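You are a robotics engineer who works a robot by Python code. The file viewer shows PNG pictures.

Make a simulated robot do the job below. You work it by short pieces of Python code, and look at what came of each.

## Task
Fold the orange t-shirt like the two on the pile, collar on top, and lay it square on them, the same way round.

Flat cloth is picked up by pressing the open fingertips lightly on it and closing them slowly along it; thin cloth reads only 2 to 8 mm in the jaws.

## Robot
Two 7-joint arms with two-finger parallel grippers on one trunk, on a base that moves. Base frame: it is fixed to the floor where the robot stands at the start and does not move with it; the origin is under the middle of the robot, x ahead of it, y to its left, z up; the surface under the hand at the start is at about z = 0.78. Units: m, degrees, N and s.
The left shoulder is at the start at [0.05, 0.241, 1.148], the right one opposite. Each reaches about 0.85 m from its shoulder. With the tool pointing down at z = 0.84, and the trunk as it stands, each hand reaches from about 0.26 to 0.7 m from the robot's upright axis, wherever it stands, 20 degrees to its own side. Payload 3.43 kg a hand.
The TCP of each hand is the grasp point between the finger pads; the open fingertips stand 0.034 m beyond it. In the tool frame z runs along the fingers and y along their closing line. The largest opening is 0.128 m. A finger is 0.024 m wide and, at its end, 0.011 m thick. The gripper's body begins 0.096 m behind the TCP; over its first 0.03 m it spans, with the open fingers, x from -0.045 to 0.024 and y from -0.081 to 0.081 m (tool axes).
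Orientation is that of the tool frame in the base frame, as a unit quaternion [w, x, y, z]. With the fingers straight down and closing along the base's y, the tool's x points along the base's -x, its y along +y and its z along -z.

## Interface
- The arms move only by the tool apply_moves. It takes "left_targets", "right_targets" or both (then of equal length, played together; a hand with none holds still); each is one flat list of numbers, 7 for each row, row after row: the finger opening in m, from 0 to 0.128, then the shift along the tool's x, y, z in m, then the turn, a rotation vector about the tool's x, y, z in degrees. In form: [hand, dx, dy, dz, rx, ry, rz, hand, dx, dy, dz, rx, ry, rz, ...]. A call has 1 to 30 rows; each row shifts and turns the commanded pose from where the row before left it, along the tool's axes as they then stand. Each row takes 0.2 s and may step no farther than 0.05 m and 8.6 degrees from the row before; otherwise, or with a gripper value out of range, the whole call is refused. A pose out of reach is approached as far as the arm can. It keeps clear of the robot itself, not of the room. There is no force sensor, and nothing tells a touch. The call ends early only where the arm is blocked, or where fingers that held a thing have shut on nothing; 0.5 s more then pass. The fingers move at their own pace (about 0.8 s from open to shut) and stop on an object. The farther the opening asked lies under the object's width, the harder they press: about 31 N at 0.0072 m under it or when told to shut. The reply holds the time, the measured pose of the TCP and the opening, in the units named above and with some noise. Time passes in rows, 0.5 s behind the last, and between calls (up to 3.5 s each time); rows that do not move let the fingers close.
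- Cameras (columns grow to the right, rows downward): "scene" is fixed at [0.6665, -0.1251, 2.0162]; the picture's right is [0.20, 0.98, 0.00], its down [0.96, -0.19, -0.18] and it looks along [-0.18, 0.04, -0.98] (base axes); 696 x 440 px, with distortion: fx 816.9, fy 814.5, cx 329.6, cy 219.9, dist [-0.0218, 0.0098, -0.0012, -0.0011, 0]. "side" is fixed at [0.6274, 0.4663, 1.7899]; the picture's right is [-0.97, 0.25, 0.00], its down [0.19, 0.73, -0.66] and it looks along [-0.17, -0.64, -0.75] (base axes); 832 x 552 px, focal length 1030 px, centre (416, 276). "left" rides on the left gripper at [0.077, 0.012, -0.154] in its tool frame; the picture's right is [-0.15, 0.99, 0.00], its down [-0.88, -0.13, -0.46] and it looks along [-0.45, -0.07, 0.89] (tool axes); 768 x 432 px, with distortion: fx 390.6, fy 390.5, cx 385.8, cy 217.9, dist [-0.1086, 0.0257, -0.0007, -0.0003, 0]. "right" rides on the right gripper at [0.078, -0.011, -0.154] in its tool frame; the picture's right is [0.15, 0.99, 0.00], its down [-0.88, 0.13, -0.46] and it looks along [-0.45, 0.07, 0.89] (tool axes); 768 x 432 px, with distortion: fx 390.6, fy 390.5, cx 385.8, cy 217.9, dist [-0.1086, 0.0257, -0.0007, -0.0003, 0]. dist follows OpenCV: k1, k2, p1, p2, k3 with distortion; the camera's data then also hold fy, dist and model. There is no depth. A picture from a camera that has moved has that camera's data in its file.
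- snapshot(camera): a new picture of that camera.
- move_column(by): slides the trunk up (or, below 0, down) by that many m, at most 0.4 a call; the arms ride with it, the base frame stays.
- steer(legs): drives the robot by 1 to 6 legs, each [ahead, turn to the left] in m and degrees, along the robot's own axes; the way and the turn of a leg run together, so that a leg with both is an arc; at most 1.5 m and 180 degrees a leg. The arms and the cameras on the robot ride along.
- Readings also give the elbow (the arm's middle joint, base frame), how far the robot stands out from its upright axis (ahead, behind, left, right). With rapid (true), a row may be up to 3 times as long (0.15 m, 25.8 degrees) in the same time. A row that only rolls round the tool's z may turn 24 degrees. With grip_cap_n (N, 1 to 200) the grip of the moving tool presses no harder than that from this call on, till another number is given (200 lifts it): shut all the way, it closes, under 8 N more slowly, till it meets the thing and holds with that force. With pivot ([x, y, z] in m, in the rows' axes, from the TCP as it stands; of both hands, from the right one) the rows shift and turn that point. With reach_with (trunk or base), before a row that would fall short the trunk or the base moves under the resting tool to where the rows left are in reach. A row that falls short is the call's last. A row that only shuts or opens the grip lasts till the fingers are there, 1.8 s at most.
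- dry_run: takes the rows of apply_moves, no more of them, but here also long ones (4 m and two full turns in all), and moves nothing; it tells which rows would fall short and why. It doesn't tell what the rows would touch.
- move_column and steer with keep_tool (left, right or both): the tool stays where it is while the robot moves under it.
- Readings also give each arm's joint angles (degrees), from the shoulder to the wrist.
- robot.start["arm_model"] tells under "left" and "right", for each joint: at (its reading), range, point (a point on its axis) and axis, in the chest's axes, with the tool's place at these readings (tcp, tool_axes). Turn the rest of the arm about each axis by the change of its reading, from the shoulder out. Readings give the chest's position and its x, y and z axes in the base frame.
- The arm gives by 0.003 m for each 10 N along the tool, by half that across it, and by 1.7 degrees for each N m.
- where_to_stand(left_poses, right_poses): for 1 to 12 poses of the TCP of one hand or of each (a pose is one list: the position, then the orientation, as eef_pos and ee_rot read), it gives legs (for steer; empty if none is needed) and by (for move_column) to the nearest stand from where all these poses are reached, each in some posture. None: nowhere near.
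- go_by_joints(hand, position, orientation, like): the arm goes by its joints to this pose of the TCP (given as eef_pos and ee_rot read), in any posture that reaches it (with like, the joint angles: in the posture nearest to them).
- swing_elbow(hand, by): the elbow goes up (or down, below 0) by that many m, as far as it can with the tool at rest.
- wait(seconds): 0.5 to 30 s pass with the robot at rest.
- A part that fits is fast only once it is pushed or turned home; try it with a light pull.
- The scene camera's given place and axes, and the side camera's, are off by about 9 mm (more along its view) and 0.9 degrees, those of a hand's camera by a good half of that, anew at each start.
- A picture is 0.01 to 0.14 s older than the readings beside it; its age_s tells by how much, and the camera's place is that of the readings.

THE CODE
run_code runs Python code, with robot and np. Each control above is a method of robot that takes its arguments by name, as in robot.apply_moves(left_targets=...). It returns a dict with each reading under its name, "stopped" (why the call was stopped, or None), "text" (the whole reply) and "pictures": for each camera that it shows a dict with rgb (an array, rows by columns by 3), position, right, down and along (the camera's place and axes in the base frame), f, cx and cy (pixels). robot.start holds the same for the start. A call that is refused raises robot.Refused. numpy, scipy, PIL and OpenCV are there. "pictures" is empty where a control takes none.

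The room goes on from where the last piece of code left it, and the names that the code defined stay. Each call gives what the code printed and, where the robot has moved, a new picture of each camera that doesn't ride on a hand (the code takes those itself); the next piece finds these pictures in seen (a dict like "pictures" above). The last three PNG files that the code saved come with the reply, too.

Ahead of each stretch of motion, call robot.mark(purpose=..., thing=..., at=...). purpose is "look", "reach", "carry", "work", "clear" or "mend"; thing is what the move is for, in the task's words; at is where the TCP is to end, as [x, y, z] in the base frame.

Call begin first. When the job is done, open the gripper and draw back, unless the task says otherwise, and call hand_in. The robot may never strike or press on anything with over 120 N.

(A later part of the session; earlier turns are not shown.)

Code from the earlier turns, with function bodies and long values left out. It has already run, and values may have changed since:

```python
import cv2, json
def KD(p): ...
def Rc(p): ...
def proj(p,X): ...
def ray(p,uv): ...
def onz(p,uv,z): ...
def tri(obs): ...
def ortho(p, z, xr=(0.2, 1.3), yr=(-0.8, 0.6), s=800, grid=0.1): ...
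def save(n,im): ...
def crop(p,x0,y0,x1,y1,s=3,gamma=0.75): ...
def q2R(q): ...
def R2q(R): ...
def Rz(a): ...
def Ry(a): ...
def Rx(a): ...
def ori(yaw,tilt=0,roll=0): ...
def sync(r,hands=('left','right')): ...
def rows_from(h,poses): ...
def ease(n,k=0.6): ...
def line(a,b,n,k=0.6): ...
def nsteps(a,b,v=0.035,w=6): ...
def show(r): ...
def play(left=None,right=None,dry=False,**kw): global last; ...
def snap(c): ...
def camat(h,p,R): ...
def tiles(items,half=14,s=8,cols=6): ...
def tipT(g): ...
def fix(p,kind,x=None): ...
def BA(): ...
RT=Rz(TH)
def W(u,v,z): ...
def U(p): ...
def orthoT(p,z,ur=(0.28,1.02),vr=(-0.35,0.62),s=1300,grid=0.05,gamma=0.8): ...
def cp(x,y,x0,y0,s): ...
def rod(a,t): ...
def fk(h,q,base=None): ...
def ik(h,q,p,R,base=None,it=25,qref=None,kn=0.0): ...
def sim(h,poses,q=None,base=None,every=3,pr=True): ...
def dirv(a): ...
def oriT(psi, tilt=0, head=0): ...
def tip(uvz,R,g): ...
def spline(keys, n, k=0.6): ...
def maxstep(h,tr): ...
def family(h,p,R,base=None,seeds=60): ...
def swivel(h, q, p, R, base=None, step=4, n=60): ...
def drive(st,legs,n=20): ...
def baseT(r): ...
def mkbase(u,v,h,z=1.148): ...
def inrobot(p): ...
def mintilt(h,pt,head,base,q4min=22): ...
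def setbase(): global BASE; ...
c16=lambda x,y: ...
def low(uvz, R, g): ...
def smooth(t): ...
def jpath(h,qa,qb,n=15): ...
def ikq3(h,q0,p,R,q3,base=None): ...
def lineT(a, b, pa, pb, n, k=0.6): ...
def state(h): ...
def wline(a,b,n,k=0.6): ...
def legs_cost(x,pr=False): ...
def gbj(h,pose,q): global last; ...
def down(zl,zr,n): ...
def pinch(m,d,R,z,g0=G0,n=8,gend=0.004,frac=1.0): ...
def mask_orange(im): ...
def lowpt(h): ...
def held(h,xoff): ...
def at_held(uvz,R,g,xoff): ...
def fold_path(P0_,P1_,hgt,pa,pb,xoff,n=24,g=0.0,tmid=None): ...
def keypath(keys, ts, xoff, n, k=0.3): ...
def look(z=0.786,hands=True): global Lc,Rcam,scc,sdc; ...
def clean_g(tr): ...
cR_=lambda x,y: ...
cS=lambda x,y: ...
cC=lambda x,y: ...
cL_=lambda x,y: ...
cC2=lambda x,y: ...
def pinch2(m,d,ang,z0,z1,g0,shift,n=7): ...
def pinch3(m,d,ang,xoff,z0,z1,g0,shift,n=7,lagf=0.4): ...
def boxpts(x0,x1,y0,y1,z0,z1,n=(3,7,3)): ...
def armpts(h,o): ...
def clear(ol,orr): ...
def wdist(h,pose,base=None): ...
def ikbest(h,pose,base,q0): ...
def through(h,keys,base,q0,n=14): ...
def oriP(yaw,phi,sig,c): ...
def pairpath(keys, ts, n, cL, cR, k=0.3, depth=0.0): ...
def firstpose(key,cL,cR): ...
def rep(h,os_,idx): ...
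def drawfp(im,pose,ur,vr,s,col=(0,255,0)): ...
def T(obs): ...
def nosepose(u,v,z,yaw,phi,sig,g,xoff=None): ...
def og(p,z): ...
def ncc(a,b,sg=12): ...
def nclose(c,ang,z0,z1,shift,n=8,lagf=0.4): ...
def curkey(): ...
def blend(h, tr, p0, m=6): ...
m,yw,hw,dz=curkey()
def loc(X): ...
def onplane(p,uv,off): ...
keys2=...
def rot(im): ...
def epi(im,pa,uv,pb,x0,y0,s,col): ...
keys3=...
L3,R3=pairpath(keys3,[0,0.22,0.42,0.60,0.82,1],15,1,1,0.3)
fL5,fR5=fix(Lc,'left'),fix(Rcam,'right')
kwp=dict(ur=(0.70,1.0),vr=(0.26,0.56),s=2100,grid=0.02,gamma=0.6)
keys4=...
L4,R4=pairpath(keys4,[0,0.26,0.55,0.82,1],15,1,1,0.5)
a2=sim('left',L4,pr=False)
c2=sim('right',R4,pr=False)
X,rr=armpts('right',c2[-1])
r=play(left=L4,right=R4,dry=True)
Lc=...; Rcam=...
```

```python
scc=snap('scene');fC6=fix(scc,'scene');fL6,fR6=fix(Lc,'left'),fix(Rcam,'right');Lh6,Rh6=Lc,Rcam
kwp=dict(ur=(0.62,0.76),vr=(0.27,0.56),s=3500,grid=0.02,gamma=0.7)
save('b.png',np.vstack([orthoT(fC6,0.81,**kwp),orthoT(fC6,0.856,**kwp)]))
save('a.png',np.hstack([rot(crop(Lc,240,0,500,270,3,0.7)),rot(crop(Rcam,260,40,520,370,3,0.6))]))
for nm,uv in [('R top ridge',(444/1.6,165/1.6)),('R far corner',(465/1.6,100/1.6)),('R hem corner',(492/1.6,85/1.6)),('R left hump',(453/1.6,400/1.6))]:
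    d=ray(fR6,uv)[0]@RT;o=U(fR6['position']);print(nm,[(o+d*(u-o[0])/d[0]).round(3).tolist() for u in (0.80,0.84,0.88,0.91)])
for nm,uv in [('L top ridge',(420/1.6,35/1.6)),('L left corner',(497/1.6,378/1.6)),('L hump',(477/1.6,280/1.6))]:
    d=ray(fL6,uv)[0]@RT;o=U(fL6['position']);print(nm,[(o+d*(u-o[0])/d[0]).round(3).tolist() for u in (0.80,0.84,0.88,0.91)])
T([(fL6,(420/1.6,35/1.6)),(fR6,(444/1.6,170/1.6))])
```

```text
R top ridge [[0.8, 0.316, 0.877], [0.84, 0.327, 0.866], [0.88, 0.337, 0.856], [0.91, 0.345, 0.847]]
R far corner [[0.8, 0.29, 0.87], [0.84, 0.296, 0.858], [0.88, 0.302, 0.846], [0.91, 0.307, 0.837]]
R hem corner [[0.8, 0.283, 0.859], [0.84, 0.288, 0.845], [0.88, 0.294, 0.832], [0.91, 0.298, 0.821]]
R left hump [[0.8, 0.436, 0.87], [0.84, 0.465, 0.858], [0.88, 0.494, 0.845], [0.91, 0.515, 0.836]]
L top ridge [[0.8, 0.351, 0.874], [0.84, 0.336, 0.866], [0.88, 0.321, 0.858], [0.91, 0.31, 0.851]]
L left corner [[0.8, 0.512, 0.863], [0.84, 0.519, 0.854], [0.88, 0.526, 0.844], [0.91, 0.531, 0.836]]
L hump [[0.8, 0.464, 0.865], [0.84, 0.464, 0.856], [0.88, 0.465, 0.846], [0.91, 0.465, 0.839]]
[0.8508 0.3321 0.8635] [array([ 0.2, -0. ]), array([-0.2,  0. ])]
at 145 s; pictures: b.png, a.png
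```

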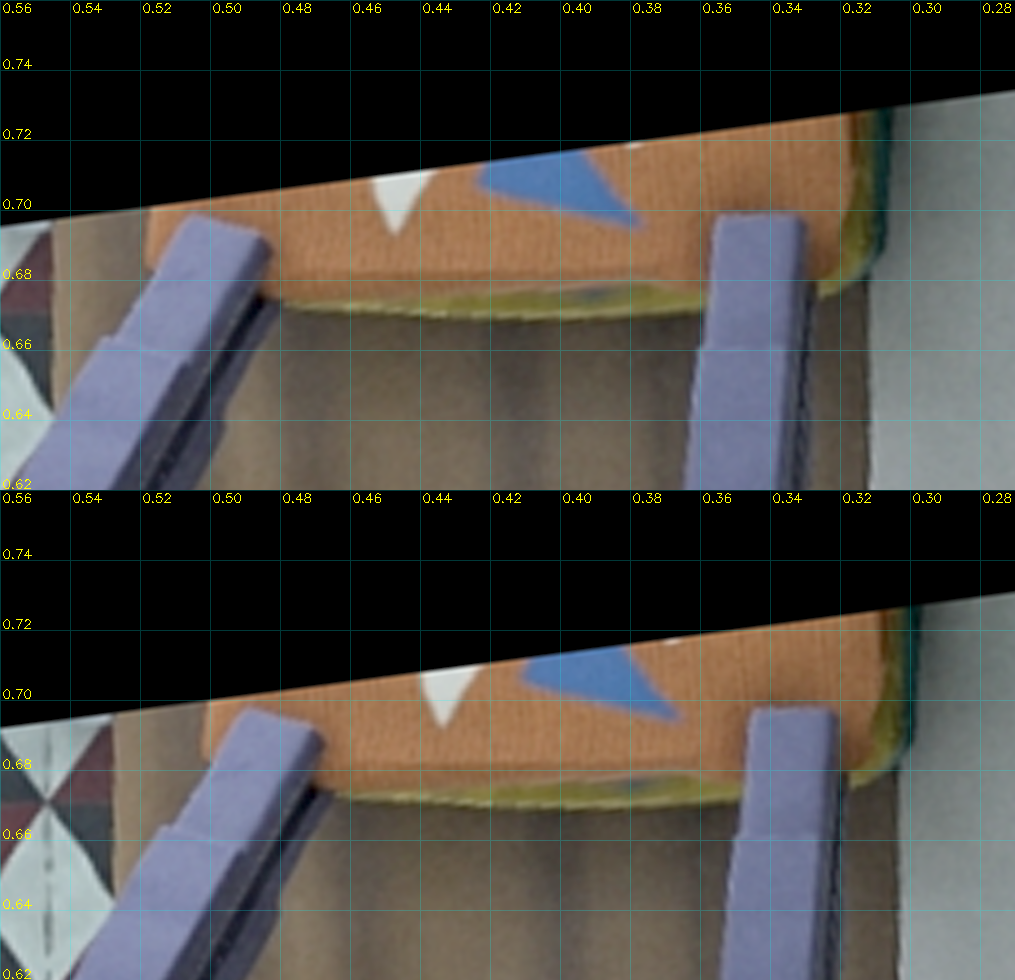

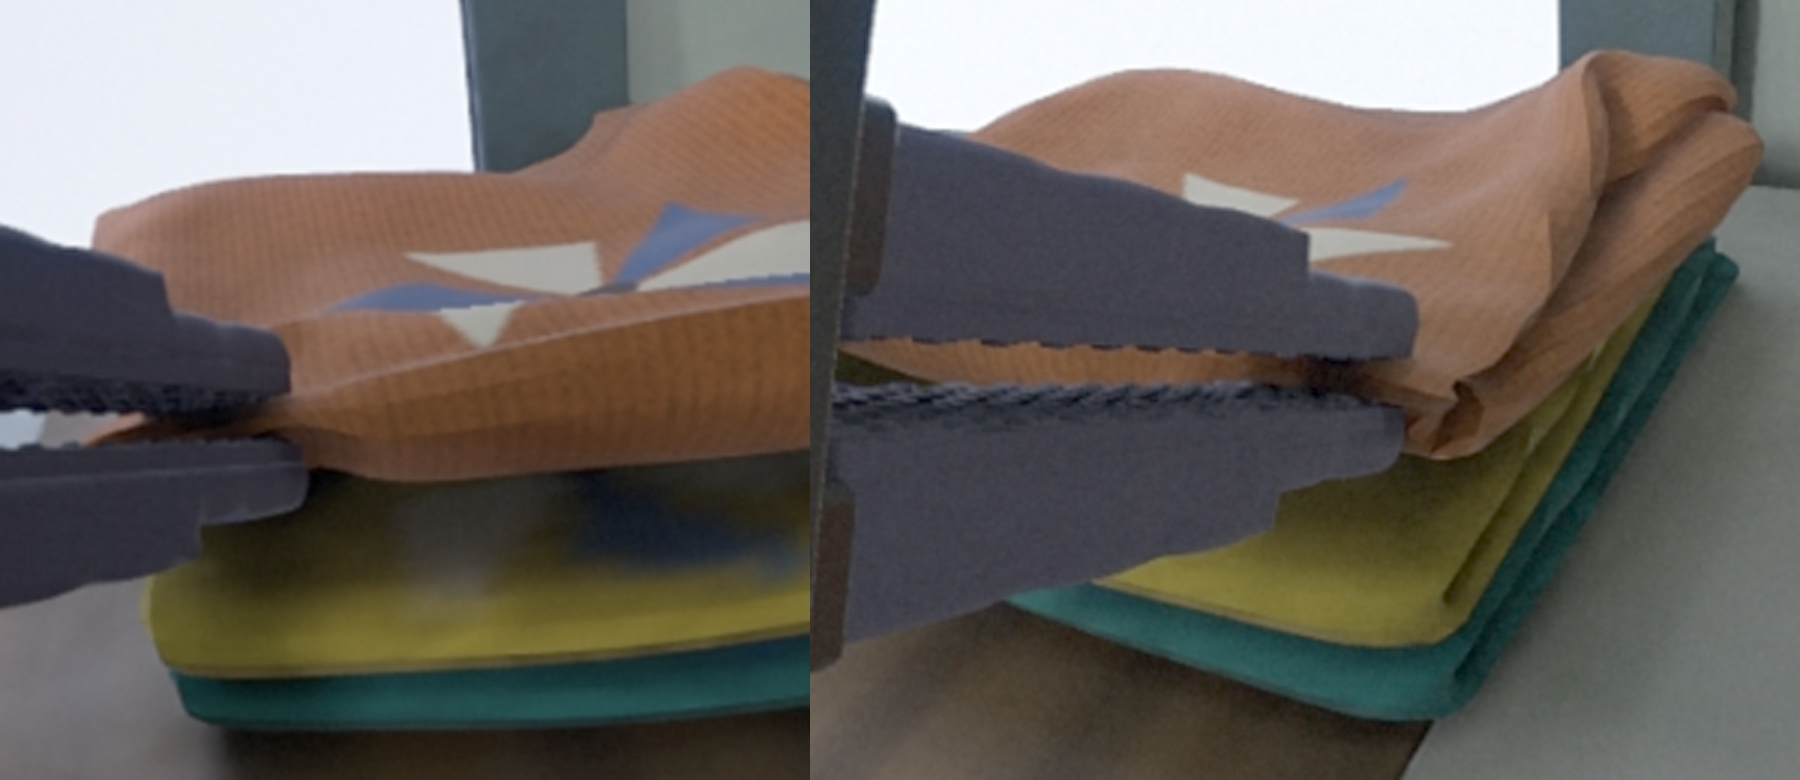

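```python
hw2=hw+0.001
keys5=[keys4[-1],[0.685,0.4055,0.842,-89,61,19,-1,hw2,0],[0.683,0.4055,0.8345,-89,61,19,-1,hw2,0]]
L5,R5=pairpath(keys5,[0,0.55,1],4,1,1,0.6)
# open with the lower finger standing still, then slide out and rise
e=np.array([np.cos(np.radians(61)),0,np.sin(np.radians(61))]);b0=np.array([0.683,0.4055,0.8345])
keys6=[[*b0,-89,61,19,-1,hw2,0.0065],[*(b0+e*0.005),-89,61,19,-1,hw2,0.018],[*(b0+e*0.012+[-0.003,0,0]),-89,61,19,-1,hw2,0.032],[*(b0+e*0.015+[-0.022,0,0]),-89,60,19,-1,hw2,0.038],[0.648,0.406,0.857,-89,57,19,-1,hw2+0.002,0.040],[0.630,0.407,0.90,-89,48,19,-1,hw2+0.006,0.040]]
L6,R6=pairpath(keys6,[0,0.17,0.36,0.56,0.76,1],12,1,1,0.15)
a2=sim('left',L5+L6,pr=False);c2=sim('right',R5+R6,pr=False);rep('left',a2,[3,9,15]);rep('right',c2,[3,9,15]);print(clear(a2,c2).min(),maxstep('left',L5+L6),maxstep('right',R5+R6))
print(min((lambda X,r_:(X[:,2]-r_).min())(*armpts('left',o)) for o in a2),min((lambda X,r_:(X[:,2]-r_).min())(*armpts('right',o)) for o in c2))
r=play(left=L5+L6,right=R5+R6,dry=True)
if 'every row' in r['text']:
    play(left=L5,right=R5)
    robot.mark(purpose='clear',thing='folded orange t-shirt on the pile',at=[float(x) for x in R6[-1][0]])
    play(left=L6,right=R6)
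    Lc=snap('left');Rcam=snap('right')
    save('l.png',crop(Lc,0,0,768,432,1.6,0.75));save('r.png',crop(Rcam,0,0,768,432,1.6,0.75))
```

```text
l 3 tip [0.682 0.478 0.834] q [  89.   51. -124.   90.  -69.   -9.  -99.] elb [0.23 0.64 1.13] wr [0.46 0.56 0.96] 
  l 9 tip [0.674 0.478 0.847] q [  94.   52. -129.   93.  -64.   -9. -102.] elb [0.22 0.65 1.15] wr [0.45 0.56 0.97] 
  l 15 tip [0.629 0.486 0.9  ] q [ 114.   58. -136.  102.  -79.   12.  -78.] elb [0.18 0.66 1.21] wr [0.44 0.57 1.07] 
  r 3 tip [0.684 0.333 0.834] q [  75.   -9. -107.   71.   20.  -86.   20.] elb [0.47 0.04 1.06] wr [0.45 0.32 0.97] 
  r 9 tip [0.676 0.333 0.847] q [  76.   -9. -106.   74.   21.  -88.   19.] elb [0.47 0.04 1.07] wr [0.44 0.32 0.98] 
  r 15 tip [0.631 0.328 0.9  ] q [ 82.  -6. -94.  84.  36. -96.  12.] elb [0.49 0.03 1.1 ] wr [0.43 0.32 1.08] 
0.062 (np.float64(0.019), np.float64(3.4)) (np.float64(0.019), np.float64(3.4))
0.8018278333764896 0.8037257202412459
every row is in reach
t 146.5 stopped None base [0.131, 0.0874, -4.0] chest [0.1302, 0.0845, 1.1489]
  left [0.7761 0.2544 0.8518] err mm [ 0.9 -0.5  1.7] deg [ 0.  -0.3 -0.1] gap 0.0067 q [88.4, 51.2, -124.0, 89.3, -69.3, -8.8, -99.6] elb [0.419, 0.538, 1.132]
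  right [0.7259 0.1054 0.8517] err mm [-0.2 -0.2  0.7] deg [ 0.2 -0.2  0.1] gap 0.0063 q [74.9, -9.0, -107.3, 71.0, 19.4, -86.3, 20.0] elb [0.459, -0.113, 1.064]
t 149.7 stopped None base [0.131, 0.0874, -4.0] chest [0.1306, 0.0845, 1.1489]
  left [0.7314 0.2782 0.9216] err mm [0.1 0.6 0.1] deg [-0.2 -0.1  0. ] gap 0.04 q [119.4, 53.6, -145.4, 102.1, -62.9, 6.6, -89.5] elb [0.3899, 0.552, 1.229]
  right [0.6784 0.1172 0.9232] err mm [-0.4  0.4  0.5] deg [-0.1  0.2  0.3] gap 0.0385 q [82.2, -5.5, -94.2, 84.0, 35.8, -96.2, 12.1] elb [0.47, -0.131, 1.106]
at 150 s; pictures: scene, side, l.png, r.png
```

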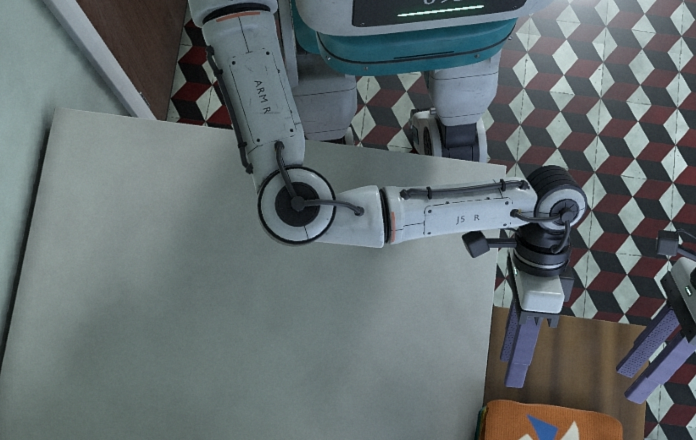

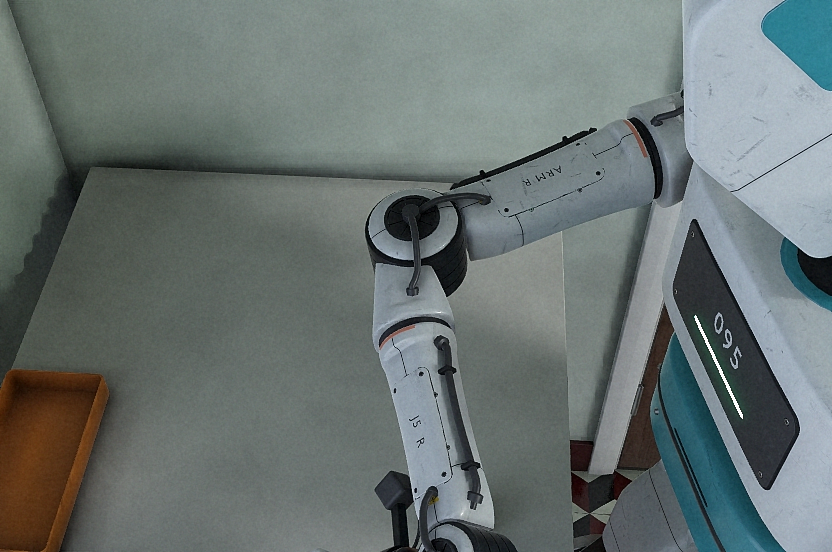

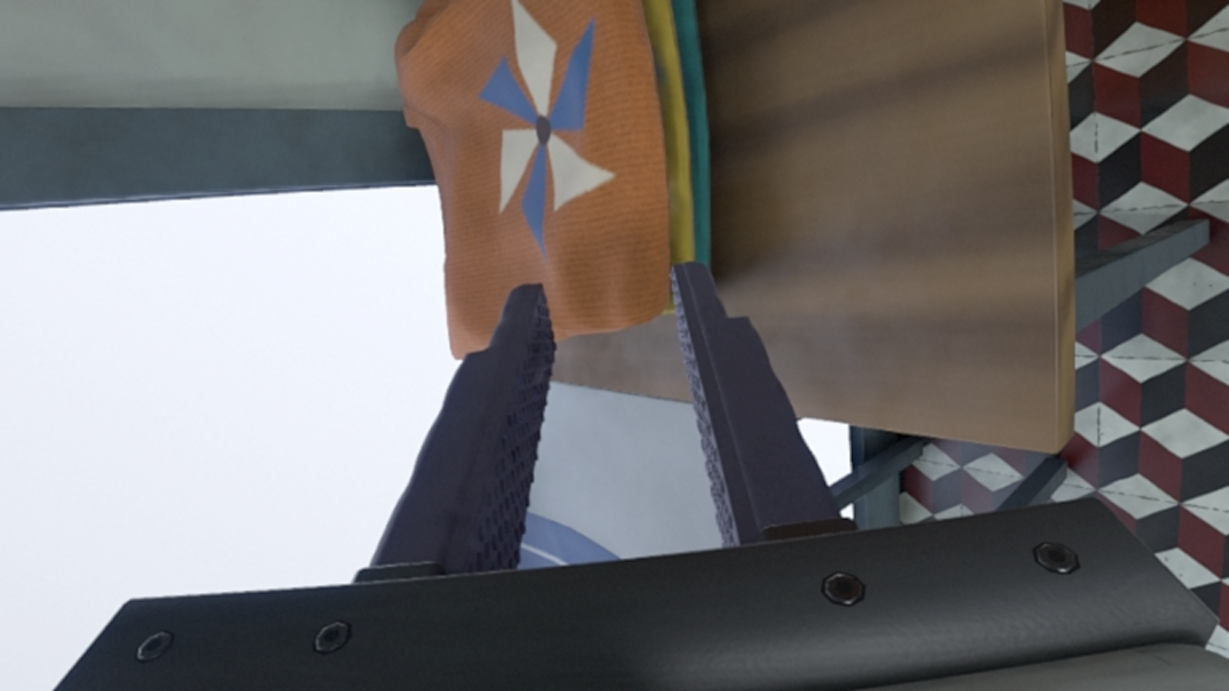

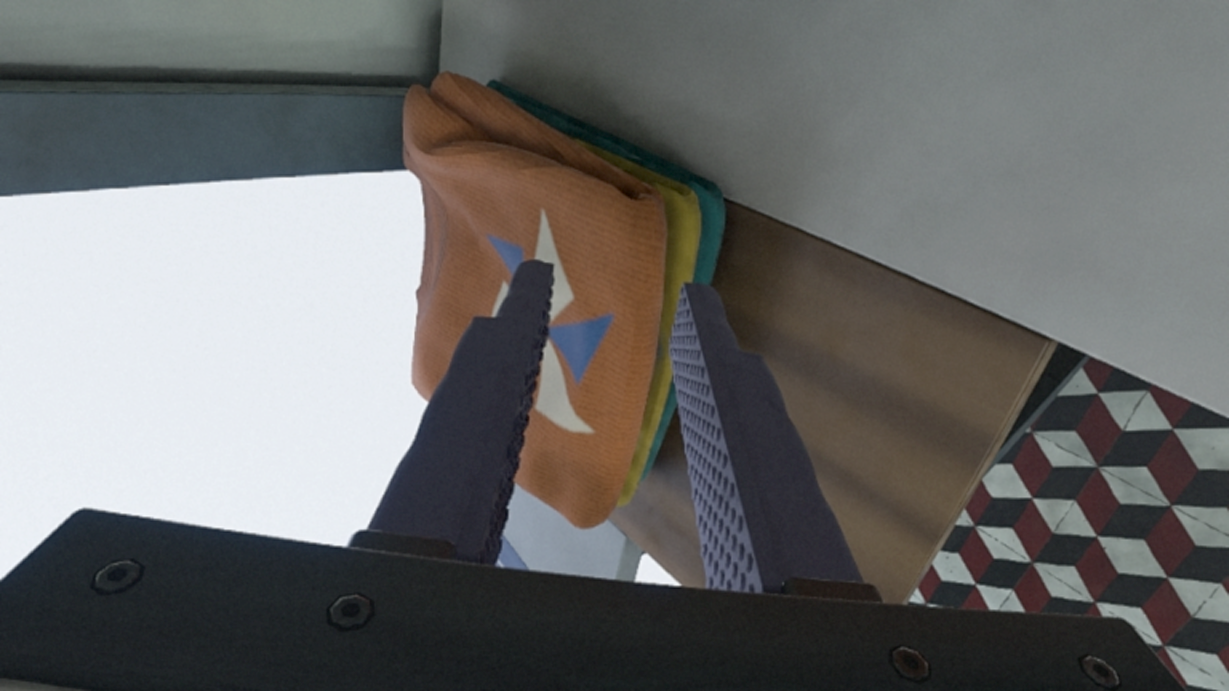

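```python
Lh7,Rh7=Lc,Rcam
keys7=[keys6[-1],[0.632,0.408,0.97,-89,39,17,-2,hw2+0.012,0.05],[0.655,0.408,1.05,-89,32,14,-4,hw2+0.018,0.06]]
L7,R7=pairpath(keys7,[0,0.48,1],9,1,1,0.6)
a2=sim('left',L7,pr=False);c2=sim('right',R7,pr=False);rep('left',a2,[4,8]);rep('right',c2,[4,8]);print(clear(a2,c2).min(),maxstep('left',L7),maxstep('right',R7))
r=play(left=L7,right=R7,dry=True)
if 'every row' in r['text']:
    robot.mark(purpose='clear',thing='folded orange t-shirt on the pile',at=[float(x) for x in R7[-1][0]])
    play(left=L7,right=R7)
    Lc=snap('left');Rcam=snap('right')
    save('l.png',crop(Lc,0,0,768,432,1.6,0.75));save('r.png',crop(Rcam,0,0,768,432,1.6,0.75))
    kwp=dict(ur=(0.63,0.98),vr=(0.26,0.56),s=2100,grid=0.02,gamma=0.7)
    save('b.png',np.hstack([orthoT(fix(Lc,'left'),0.838,**kwp),orthoT(fix(Rcam,'right'),0.838,**kwp)]))
```

```text
l 4 tip [0.632 0.494 0.984] q [ 131.   49. -141.   96.  -54.   32.  -86.] elb [0.19 0.63 1.28] wr [0.47 0.57 1.19] 
  l 8 tip [0.653 0.499 1.05 ] q [ 133.   41. -136.   82.  -47.   49.  -87.] elb [0.22 0.6  1.3 ] wr [0.51 0.56 1.27] 
  r 4 tip [0.635 0.322 0.984] q [  90.   -3.  -81.   81.   50. -100.    1.] elb [0.5  0.01 1.15] wr [0.47 0.31 1.2 ] 
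  r 8 tip [0.657 0.317 1.05 ] q [  96.   -3.  -73.   72.   58. -100.  -10.] elb [0.49 0.01 1.19] wr [0.51 0.3  1.28] 
0.075 (np.float64(0.023), np.float64(2.6)) (np.float64(0.023), np.float64(2.5))
every row is in reach
t 152.0 stopped None base [0.1311, 0.0874, -4.0] chest [0.1307, 0.0846, 1.1471]
  left [0.764  0.2782 1.0777] err mm [-0.2  0.8 -0.3] deg [-0.3 -0.  -0. ] gap 0.0588 q [123.8, 46.4, -119.5, 82.0, -60.7, 55.5, -80.2] elb [0.405, 0.52, 1.265]
  right [0.7054 0.0948 1.0788] err mm [-0.2  0.4  0. ] deg [-0. -0. -0.] gap 0.0603 q [96.0, -2.6, -72.7, 71.9, 58.0, -100.8, -10.4] elb [0.472, -0.1479, 1.185]
at 152 s; pictures: scene, side, l.png, r.png, b.png
```

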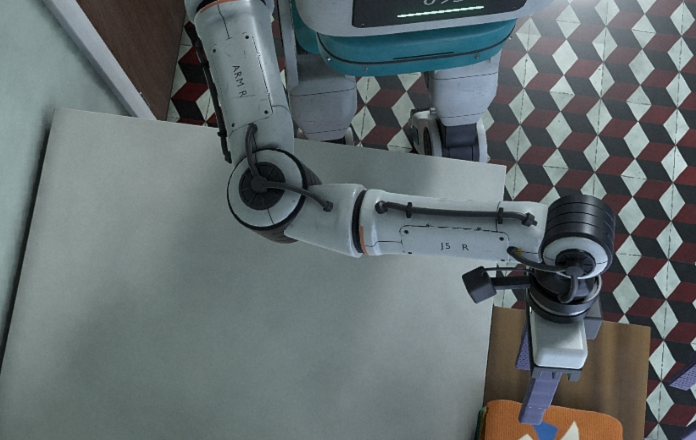

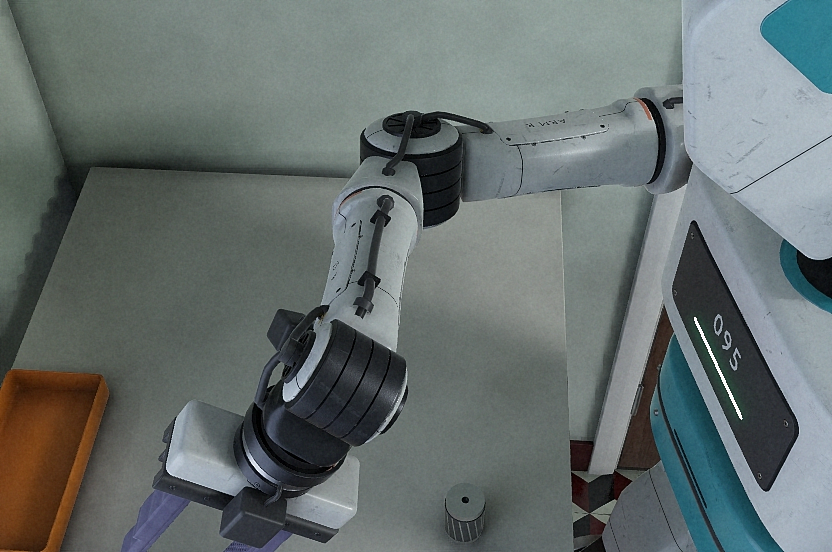

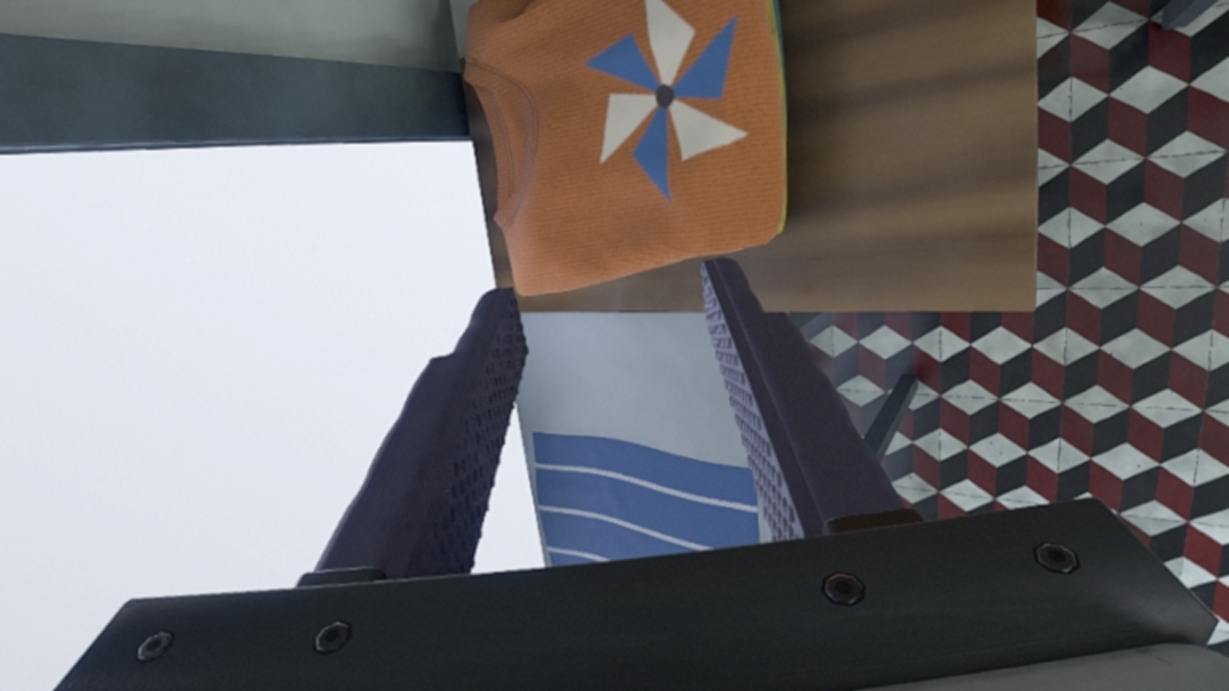

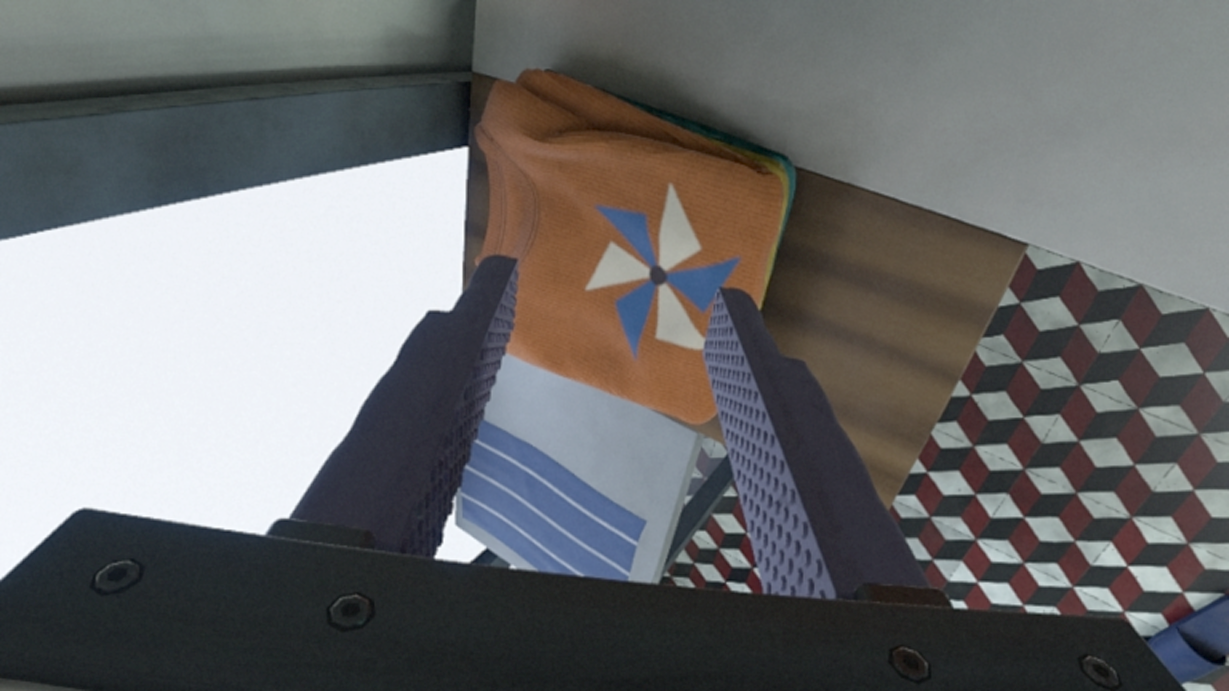

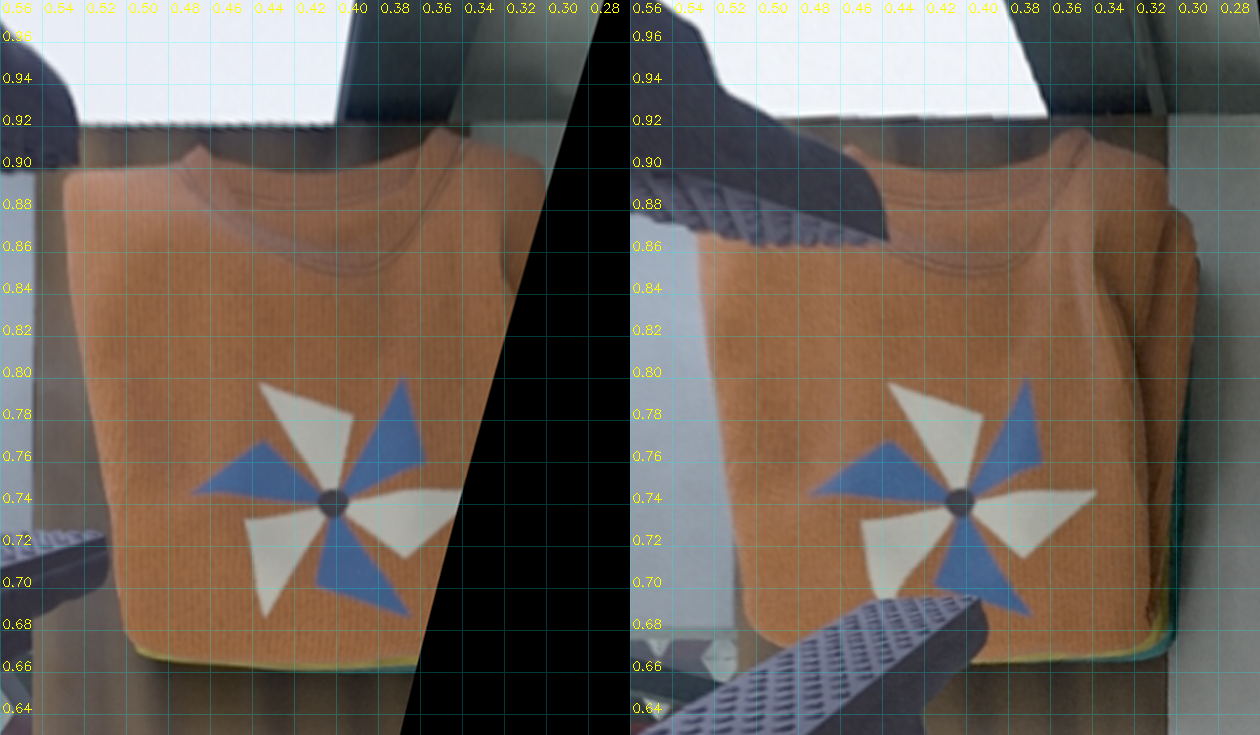

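```python
fL8,fR8,fL7,fR7=fix(Lc,'left'),fix(Rcam,'right'),fix(Lh7,'left'),fix(Rh7,'right')
k=1/1.6
print('pinwheel');T([(fL8,(664*k,96*k)),(fR8,(657*k,275*k)),(fL7,(543*k,129*k))])
print('right neck tip');T([(fL8,(464*k,72*k)),(fR8,(475*k,130*k))])
print('left neck tip');T([(fL8,(494*k,218*k)),(fR8,(477*k,259*k))])
print('left shoulder');T([(fL8,(519*k,294*k)),(fL7,(455*k,357*k))])
print('right shoulder');T([(fR8,(497*k,81*k)),(fR7,(413*k,86*k))])
print('right hem corner');T([(fR8,(530*k,69*k)),(fR7,(445*k,72*k))])
print('right near corner');T([(fR8,(778*k,178*k)),(fR7,(658*k,194*k))])
print('left near corner');T([(fL8,(772*k,240*k)),(fR8,(703*k,423*k)),(fR7,(592*k,526*k))])
save('a.png',np.hstack([rot(crop(Lc,270,0,520,220,4,0.7)),rot(crop(Rcam,270,30,520,280,4,0.65))]))
# height map
ur=(0.66,0.93);vr=(0.29,0.54);s=1800;zs=np.arange(0.815,0.875,0.001)
def og(p,z):
    im=orthoT(p,z,ur=ur,vr=vr,s=s,grid=0,gamma=1).astype(np.float32);g=im[...,0]+im[...,1]
    return cv2.GaussianBlur(g,(0,0),1.2)-cv2.GaussianBlur(g,(0,0),8)
C=np.array([ncc(og(fL8,z),og(fR8,z),10) for z in zs]);Z=zs[C.argmax(0)];M=C.max(0)
for u in (0.90,0.88,0.86,0.82,0.78,0.74,0.70):
    r_=int((ur[1]-u)*s);print('%.2f'%u,' '.join('%.3f(%.1f)'%(Z[r_,int((vr[1]-v)*s)],M[r_,int((vr[1]-v)*s)]) for v in (0.48,0.45,0.42,0.39,0.36,0.34)))
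scc=snap('scene');print('shaker',U(onz(fix(scc,'scene'),[(380.5,215)],0.84)[0]).round(3))
```

```text
pinwheel
[0.7393 0.4016 0.8409] [array([-0.3, -0.8]), array([0.3, 0.1]), array([0.1, 1. ])]
right neck tip
[0.9191 0.3473 0.8368] [array([-0.1,  0. ]), array([0.1, 0. ])]
left neck tip
[0.9263 0.465  0.8197] [array([ 0.8, -0.2]), array([-0.8,  0. ])]
left shoulder
[0.8943 0.5275 0.8388] [array([-0.2, -0.9]), array([0.1, 1. ])]
right shoulder
[0.8961 0.3054 0.8417] [array([ 0. , -0.2]), array([-0. ,  0.2])]
right hem corner
[0.8755 0.2932 0.8308] [array([ 0. , -0.2]), array([-0. ,  0.3])]
right near corner
[0.6772 0.3114 0.8387] [array([ 0.5, -2.5]), array([-0.8,  3.6])]
left near corner
[0.6785 0.5001 0.8362] [array([-1.8,  0.2]), array([ 1. , -0.6]), array([0.4, 1.4])]
0.90 0.846(0.3) 0.831(0.4) 0.829(0.9) 0.831(0.9) 0.840(0.6) 0.843(0.5)
0.88 0.818(0.2) 0.839(0.3) 0.830(0.6) 0.830(0.9) 0.843(0.7) 0.848(0.6)
0.86 0.815(0.1) 0.875(0.2) 0.843(0.3) 0.873(0.7) 0.840(0.7) 0.860(0.8)
0.82 0.842(0.6) 0.843(0.6) 0.843(0.6) 0.842(0.6) 0.844(0.6) 0.848(0.5)
0.78 0.839(0.6) 0.841(0.8) 0.838(1.0) 0.838(1.0) 0.844(0.9) 0.821(0.5)
0.74 0.846(0.5) 0.847(1.0) 0.840(1.0) 0.841(1.0) 0.846(0.9) 0.839(0.4)
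0.70 0.844(0.5) 0.849(0.9) 0.847(0.9) 0.843(0.5) 0.845(0.3) 0.867(0.4)
shaker [0.429 0.131 0.84 ]
at 152 s; pictures: a.png
```

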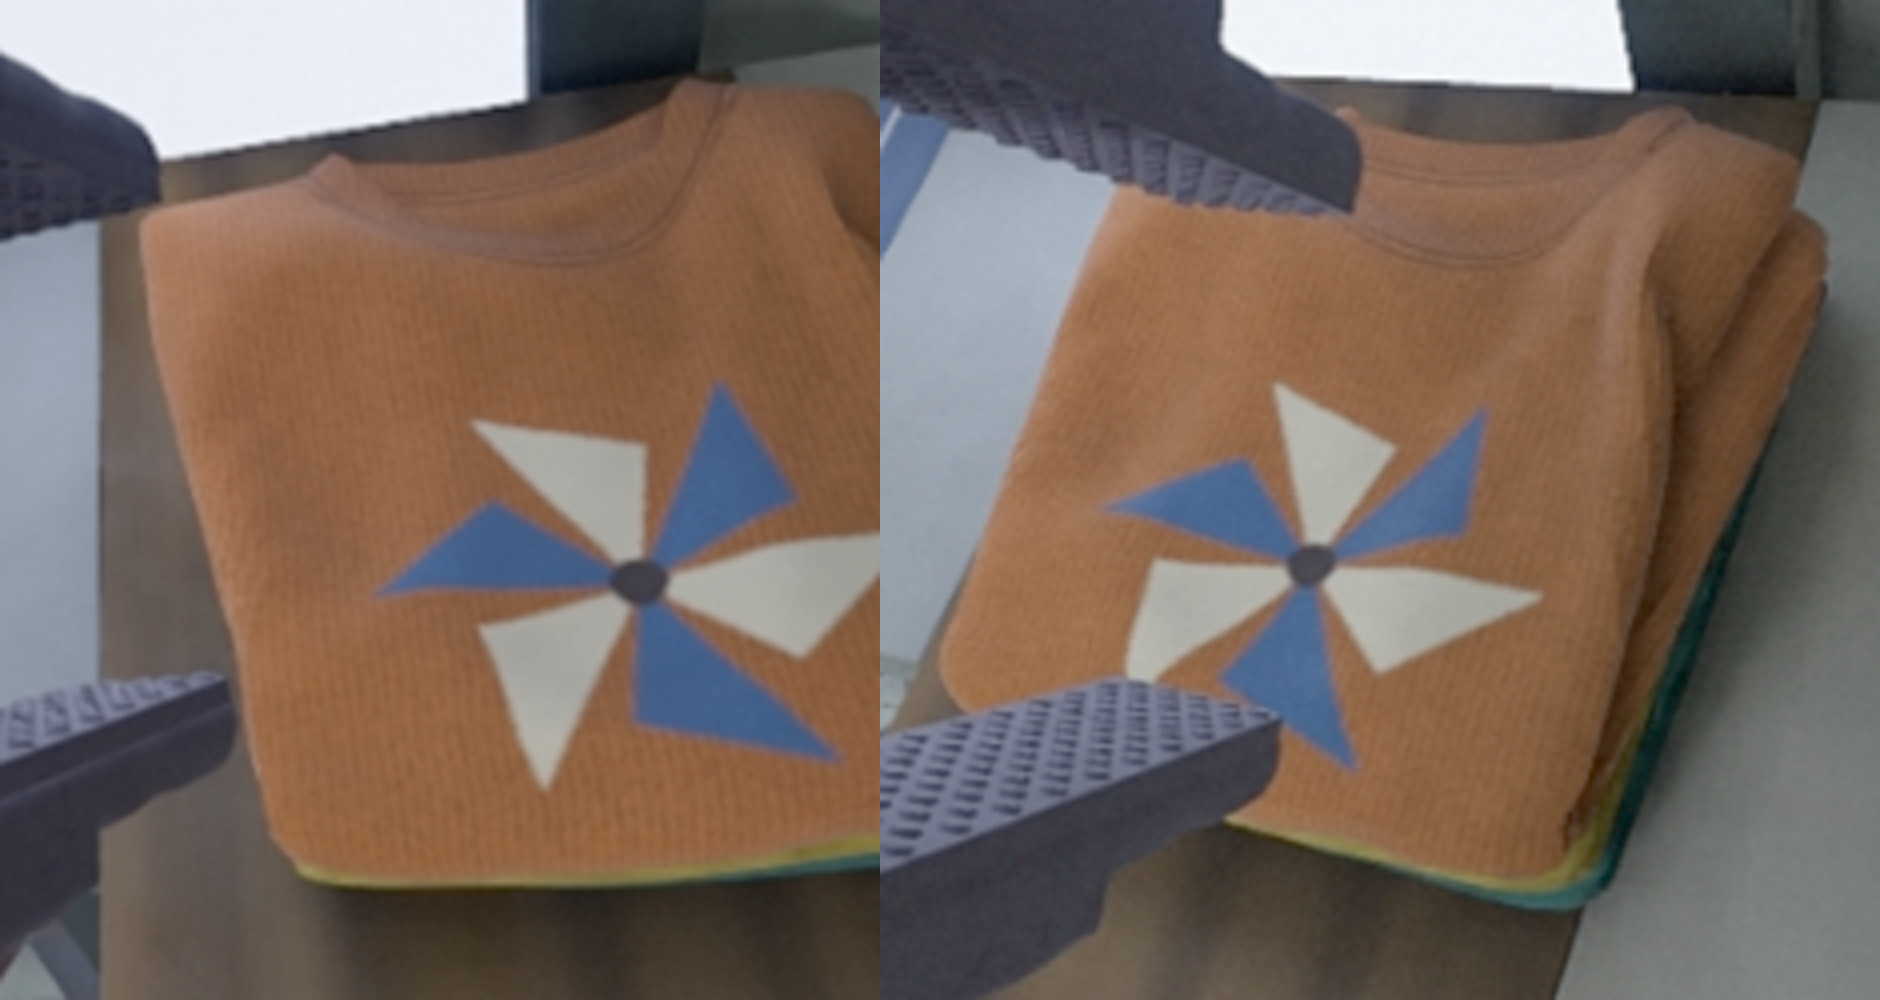

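Request:
hand_in()

```text
Handed in.
```

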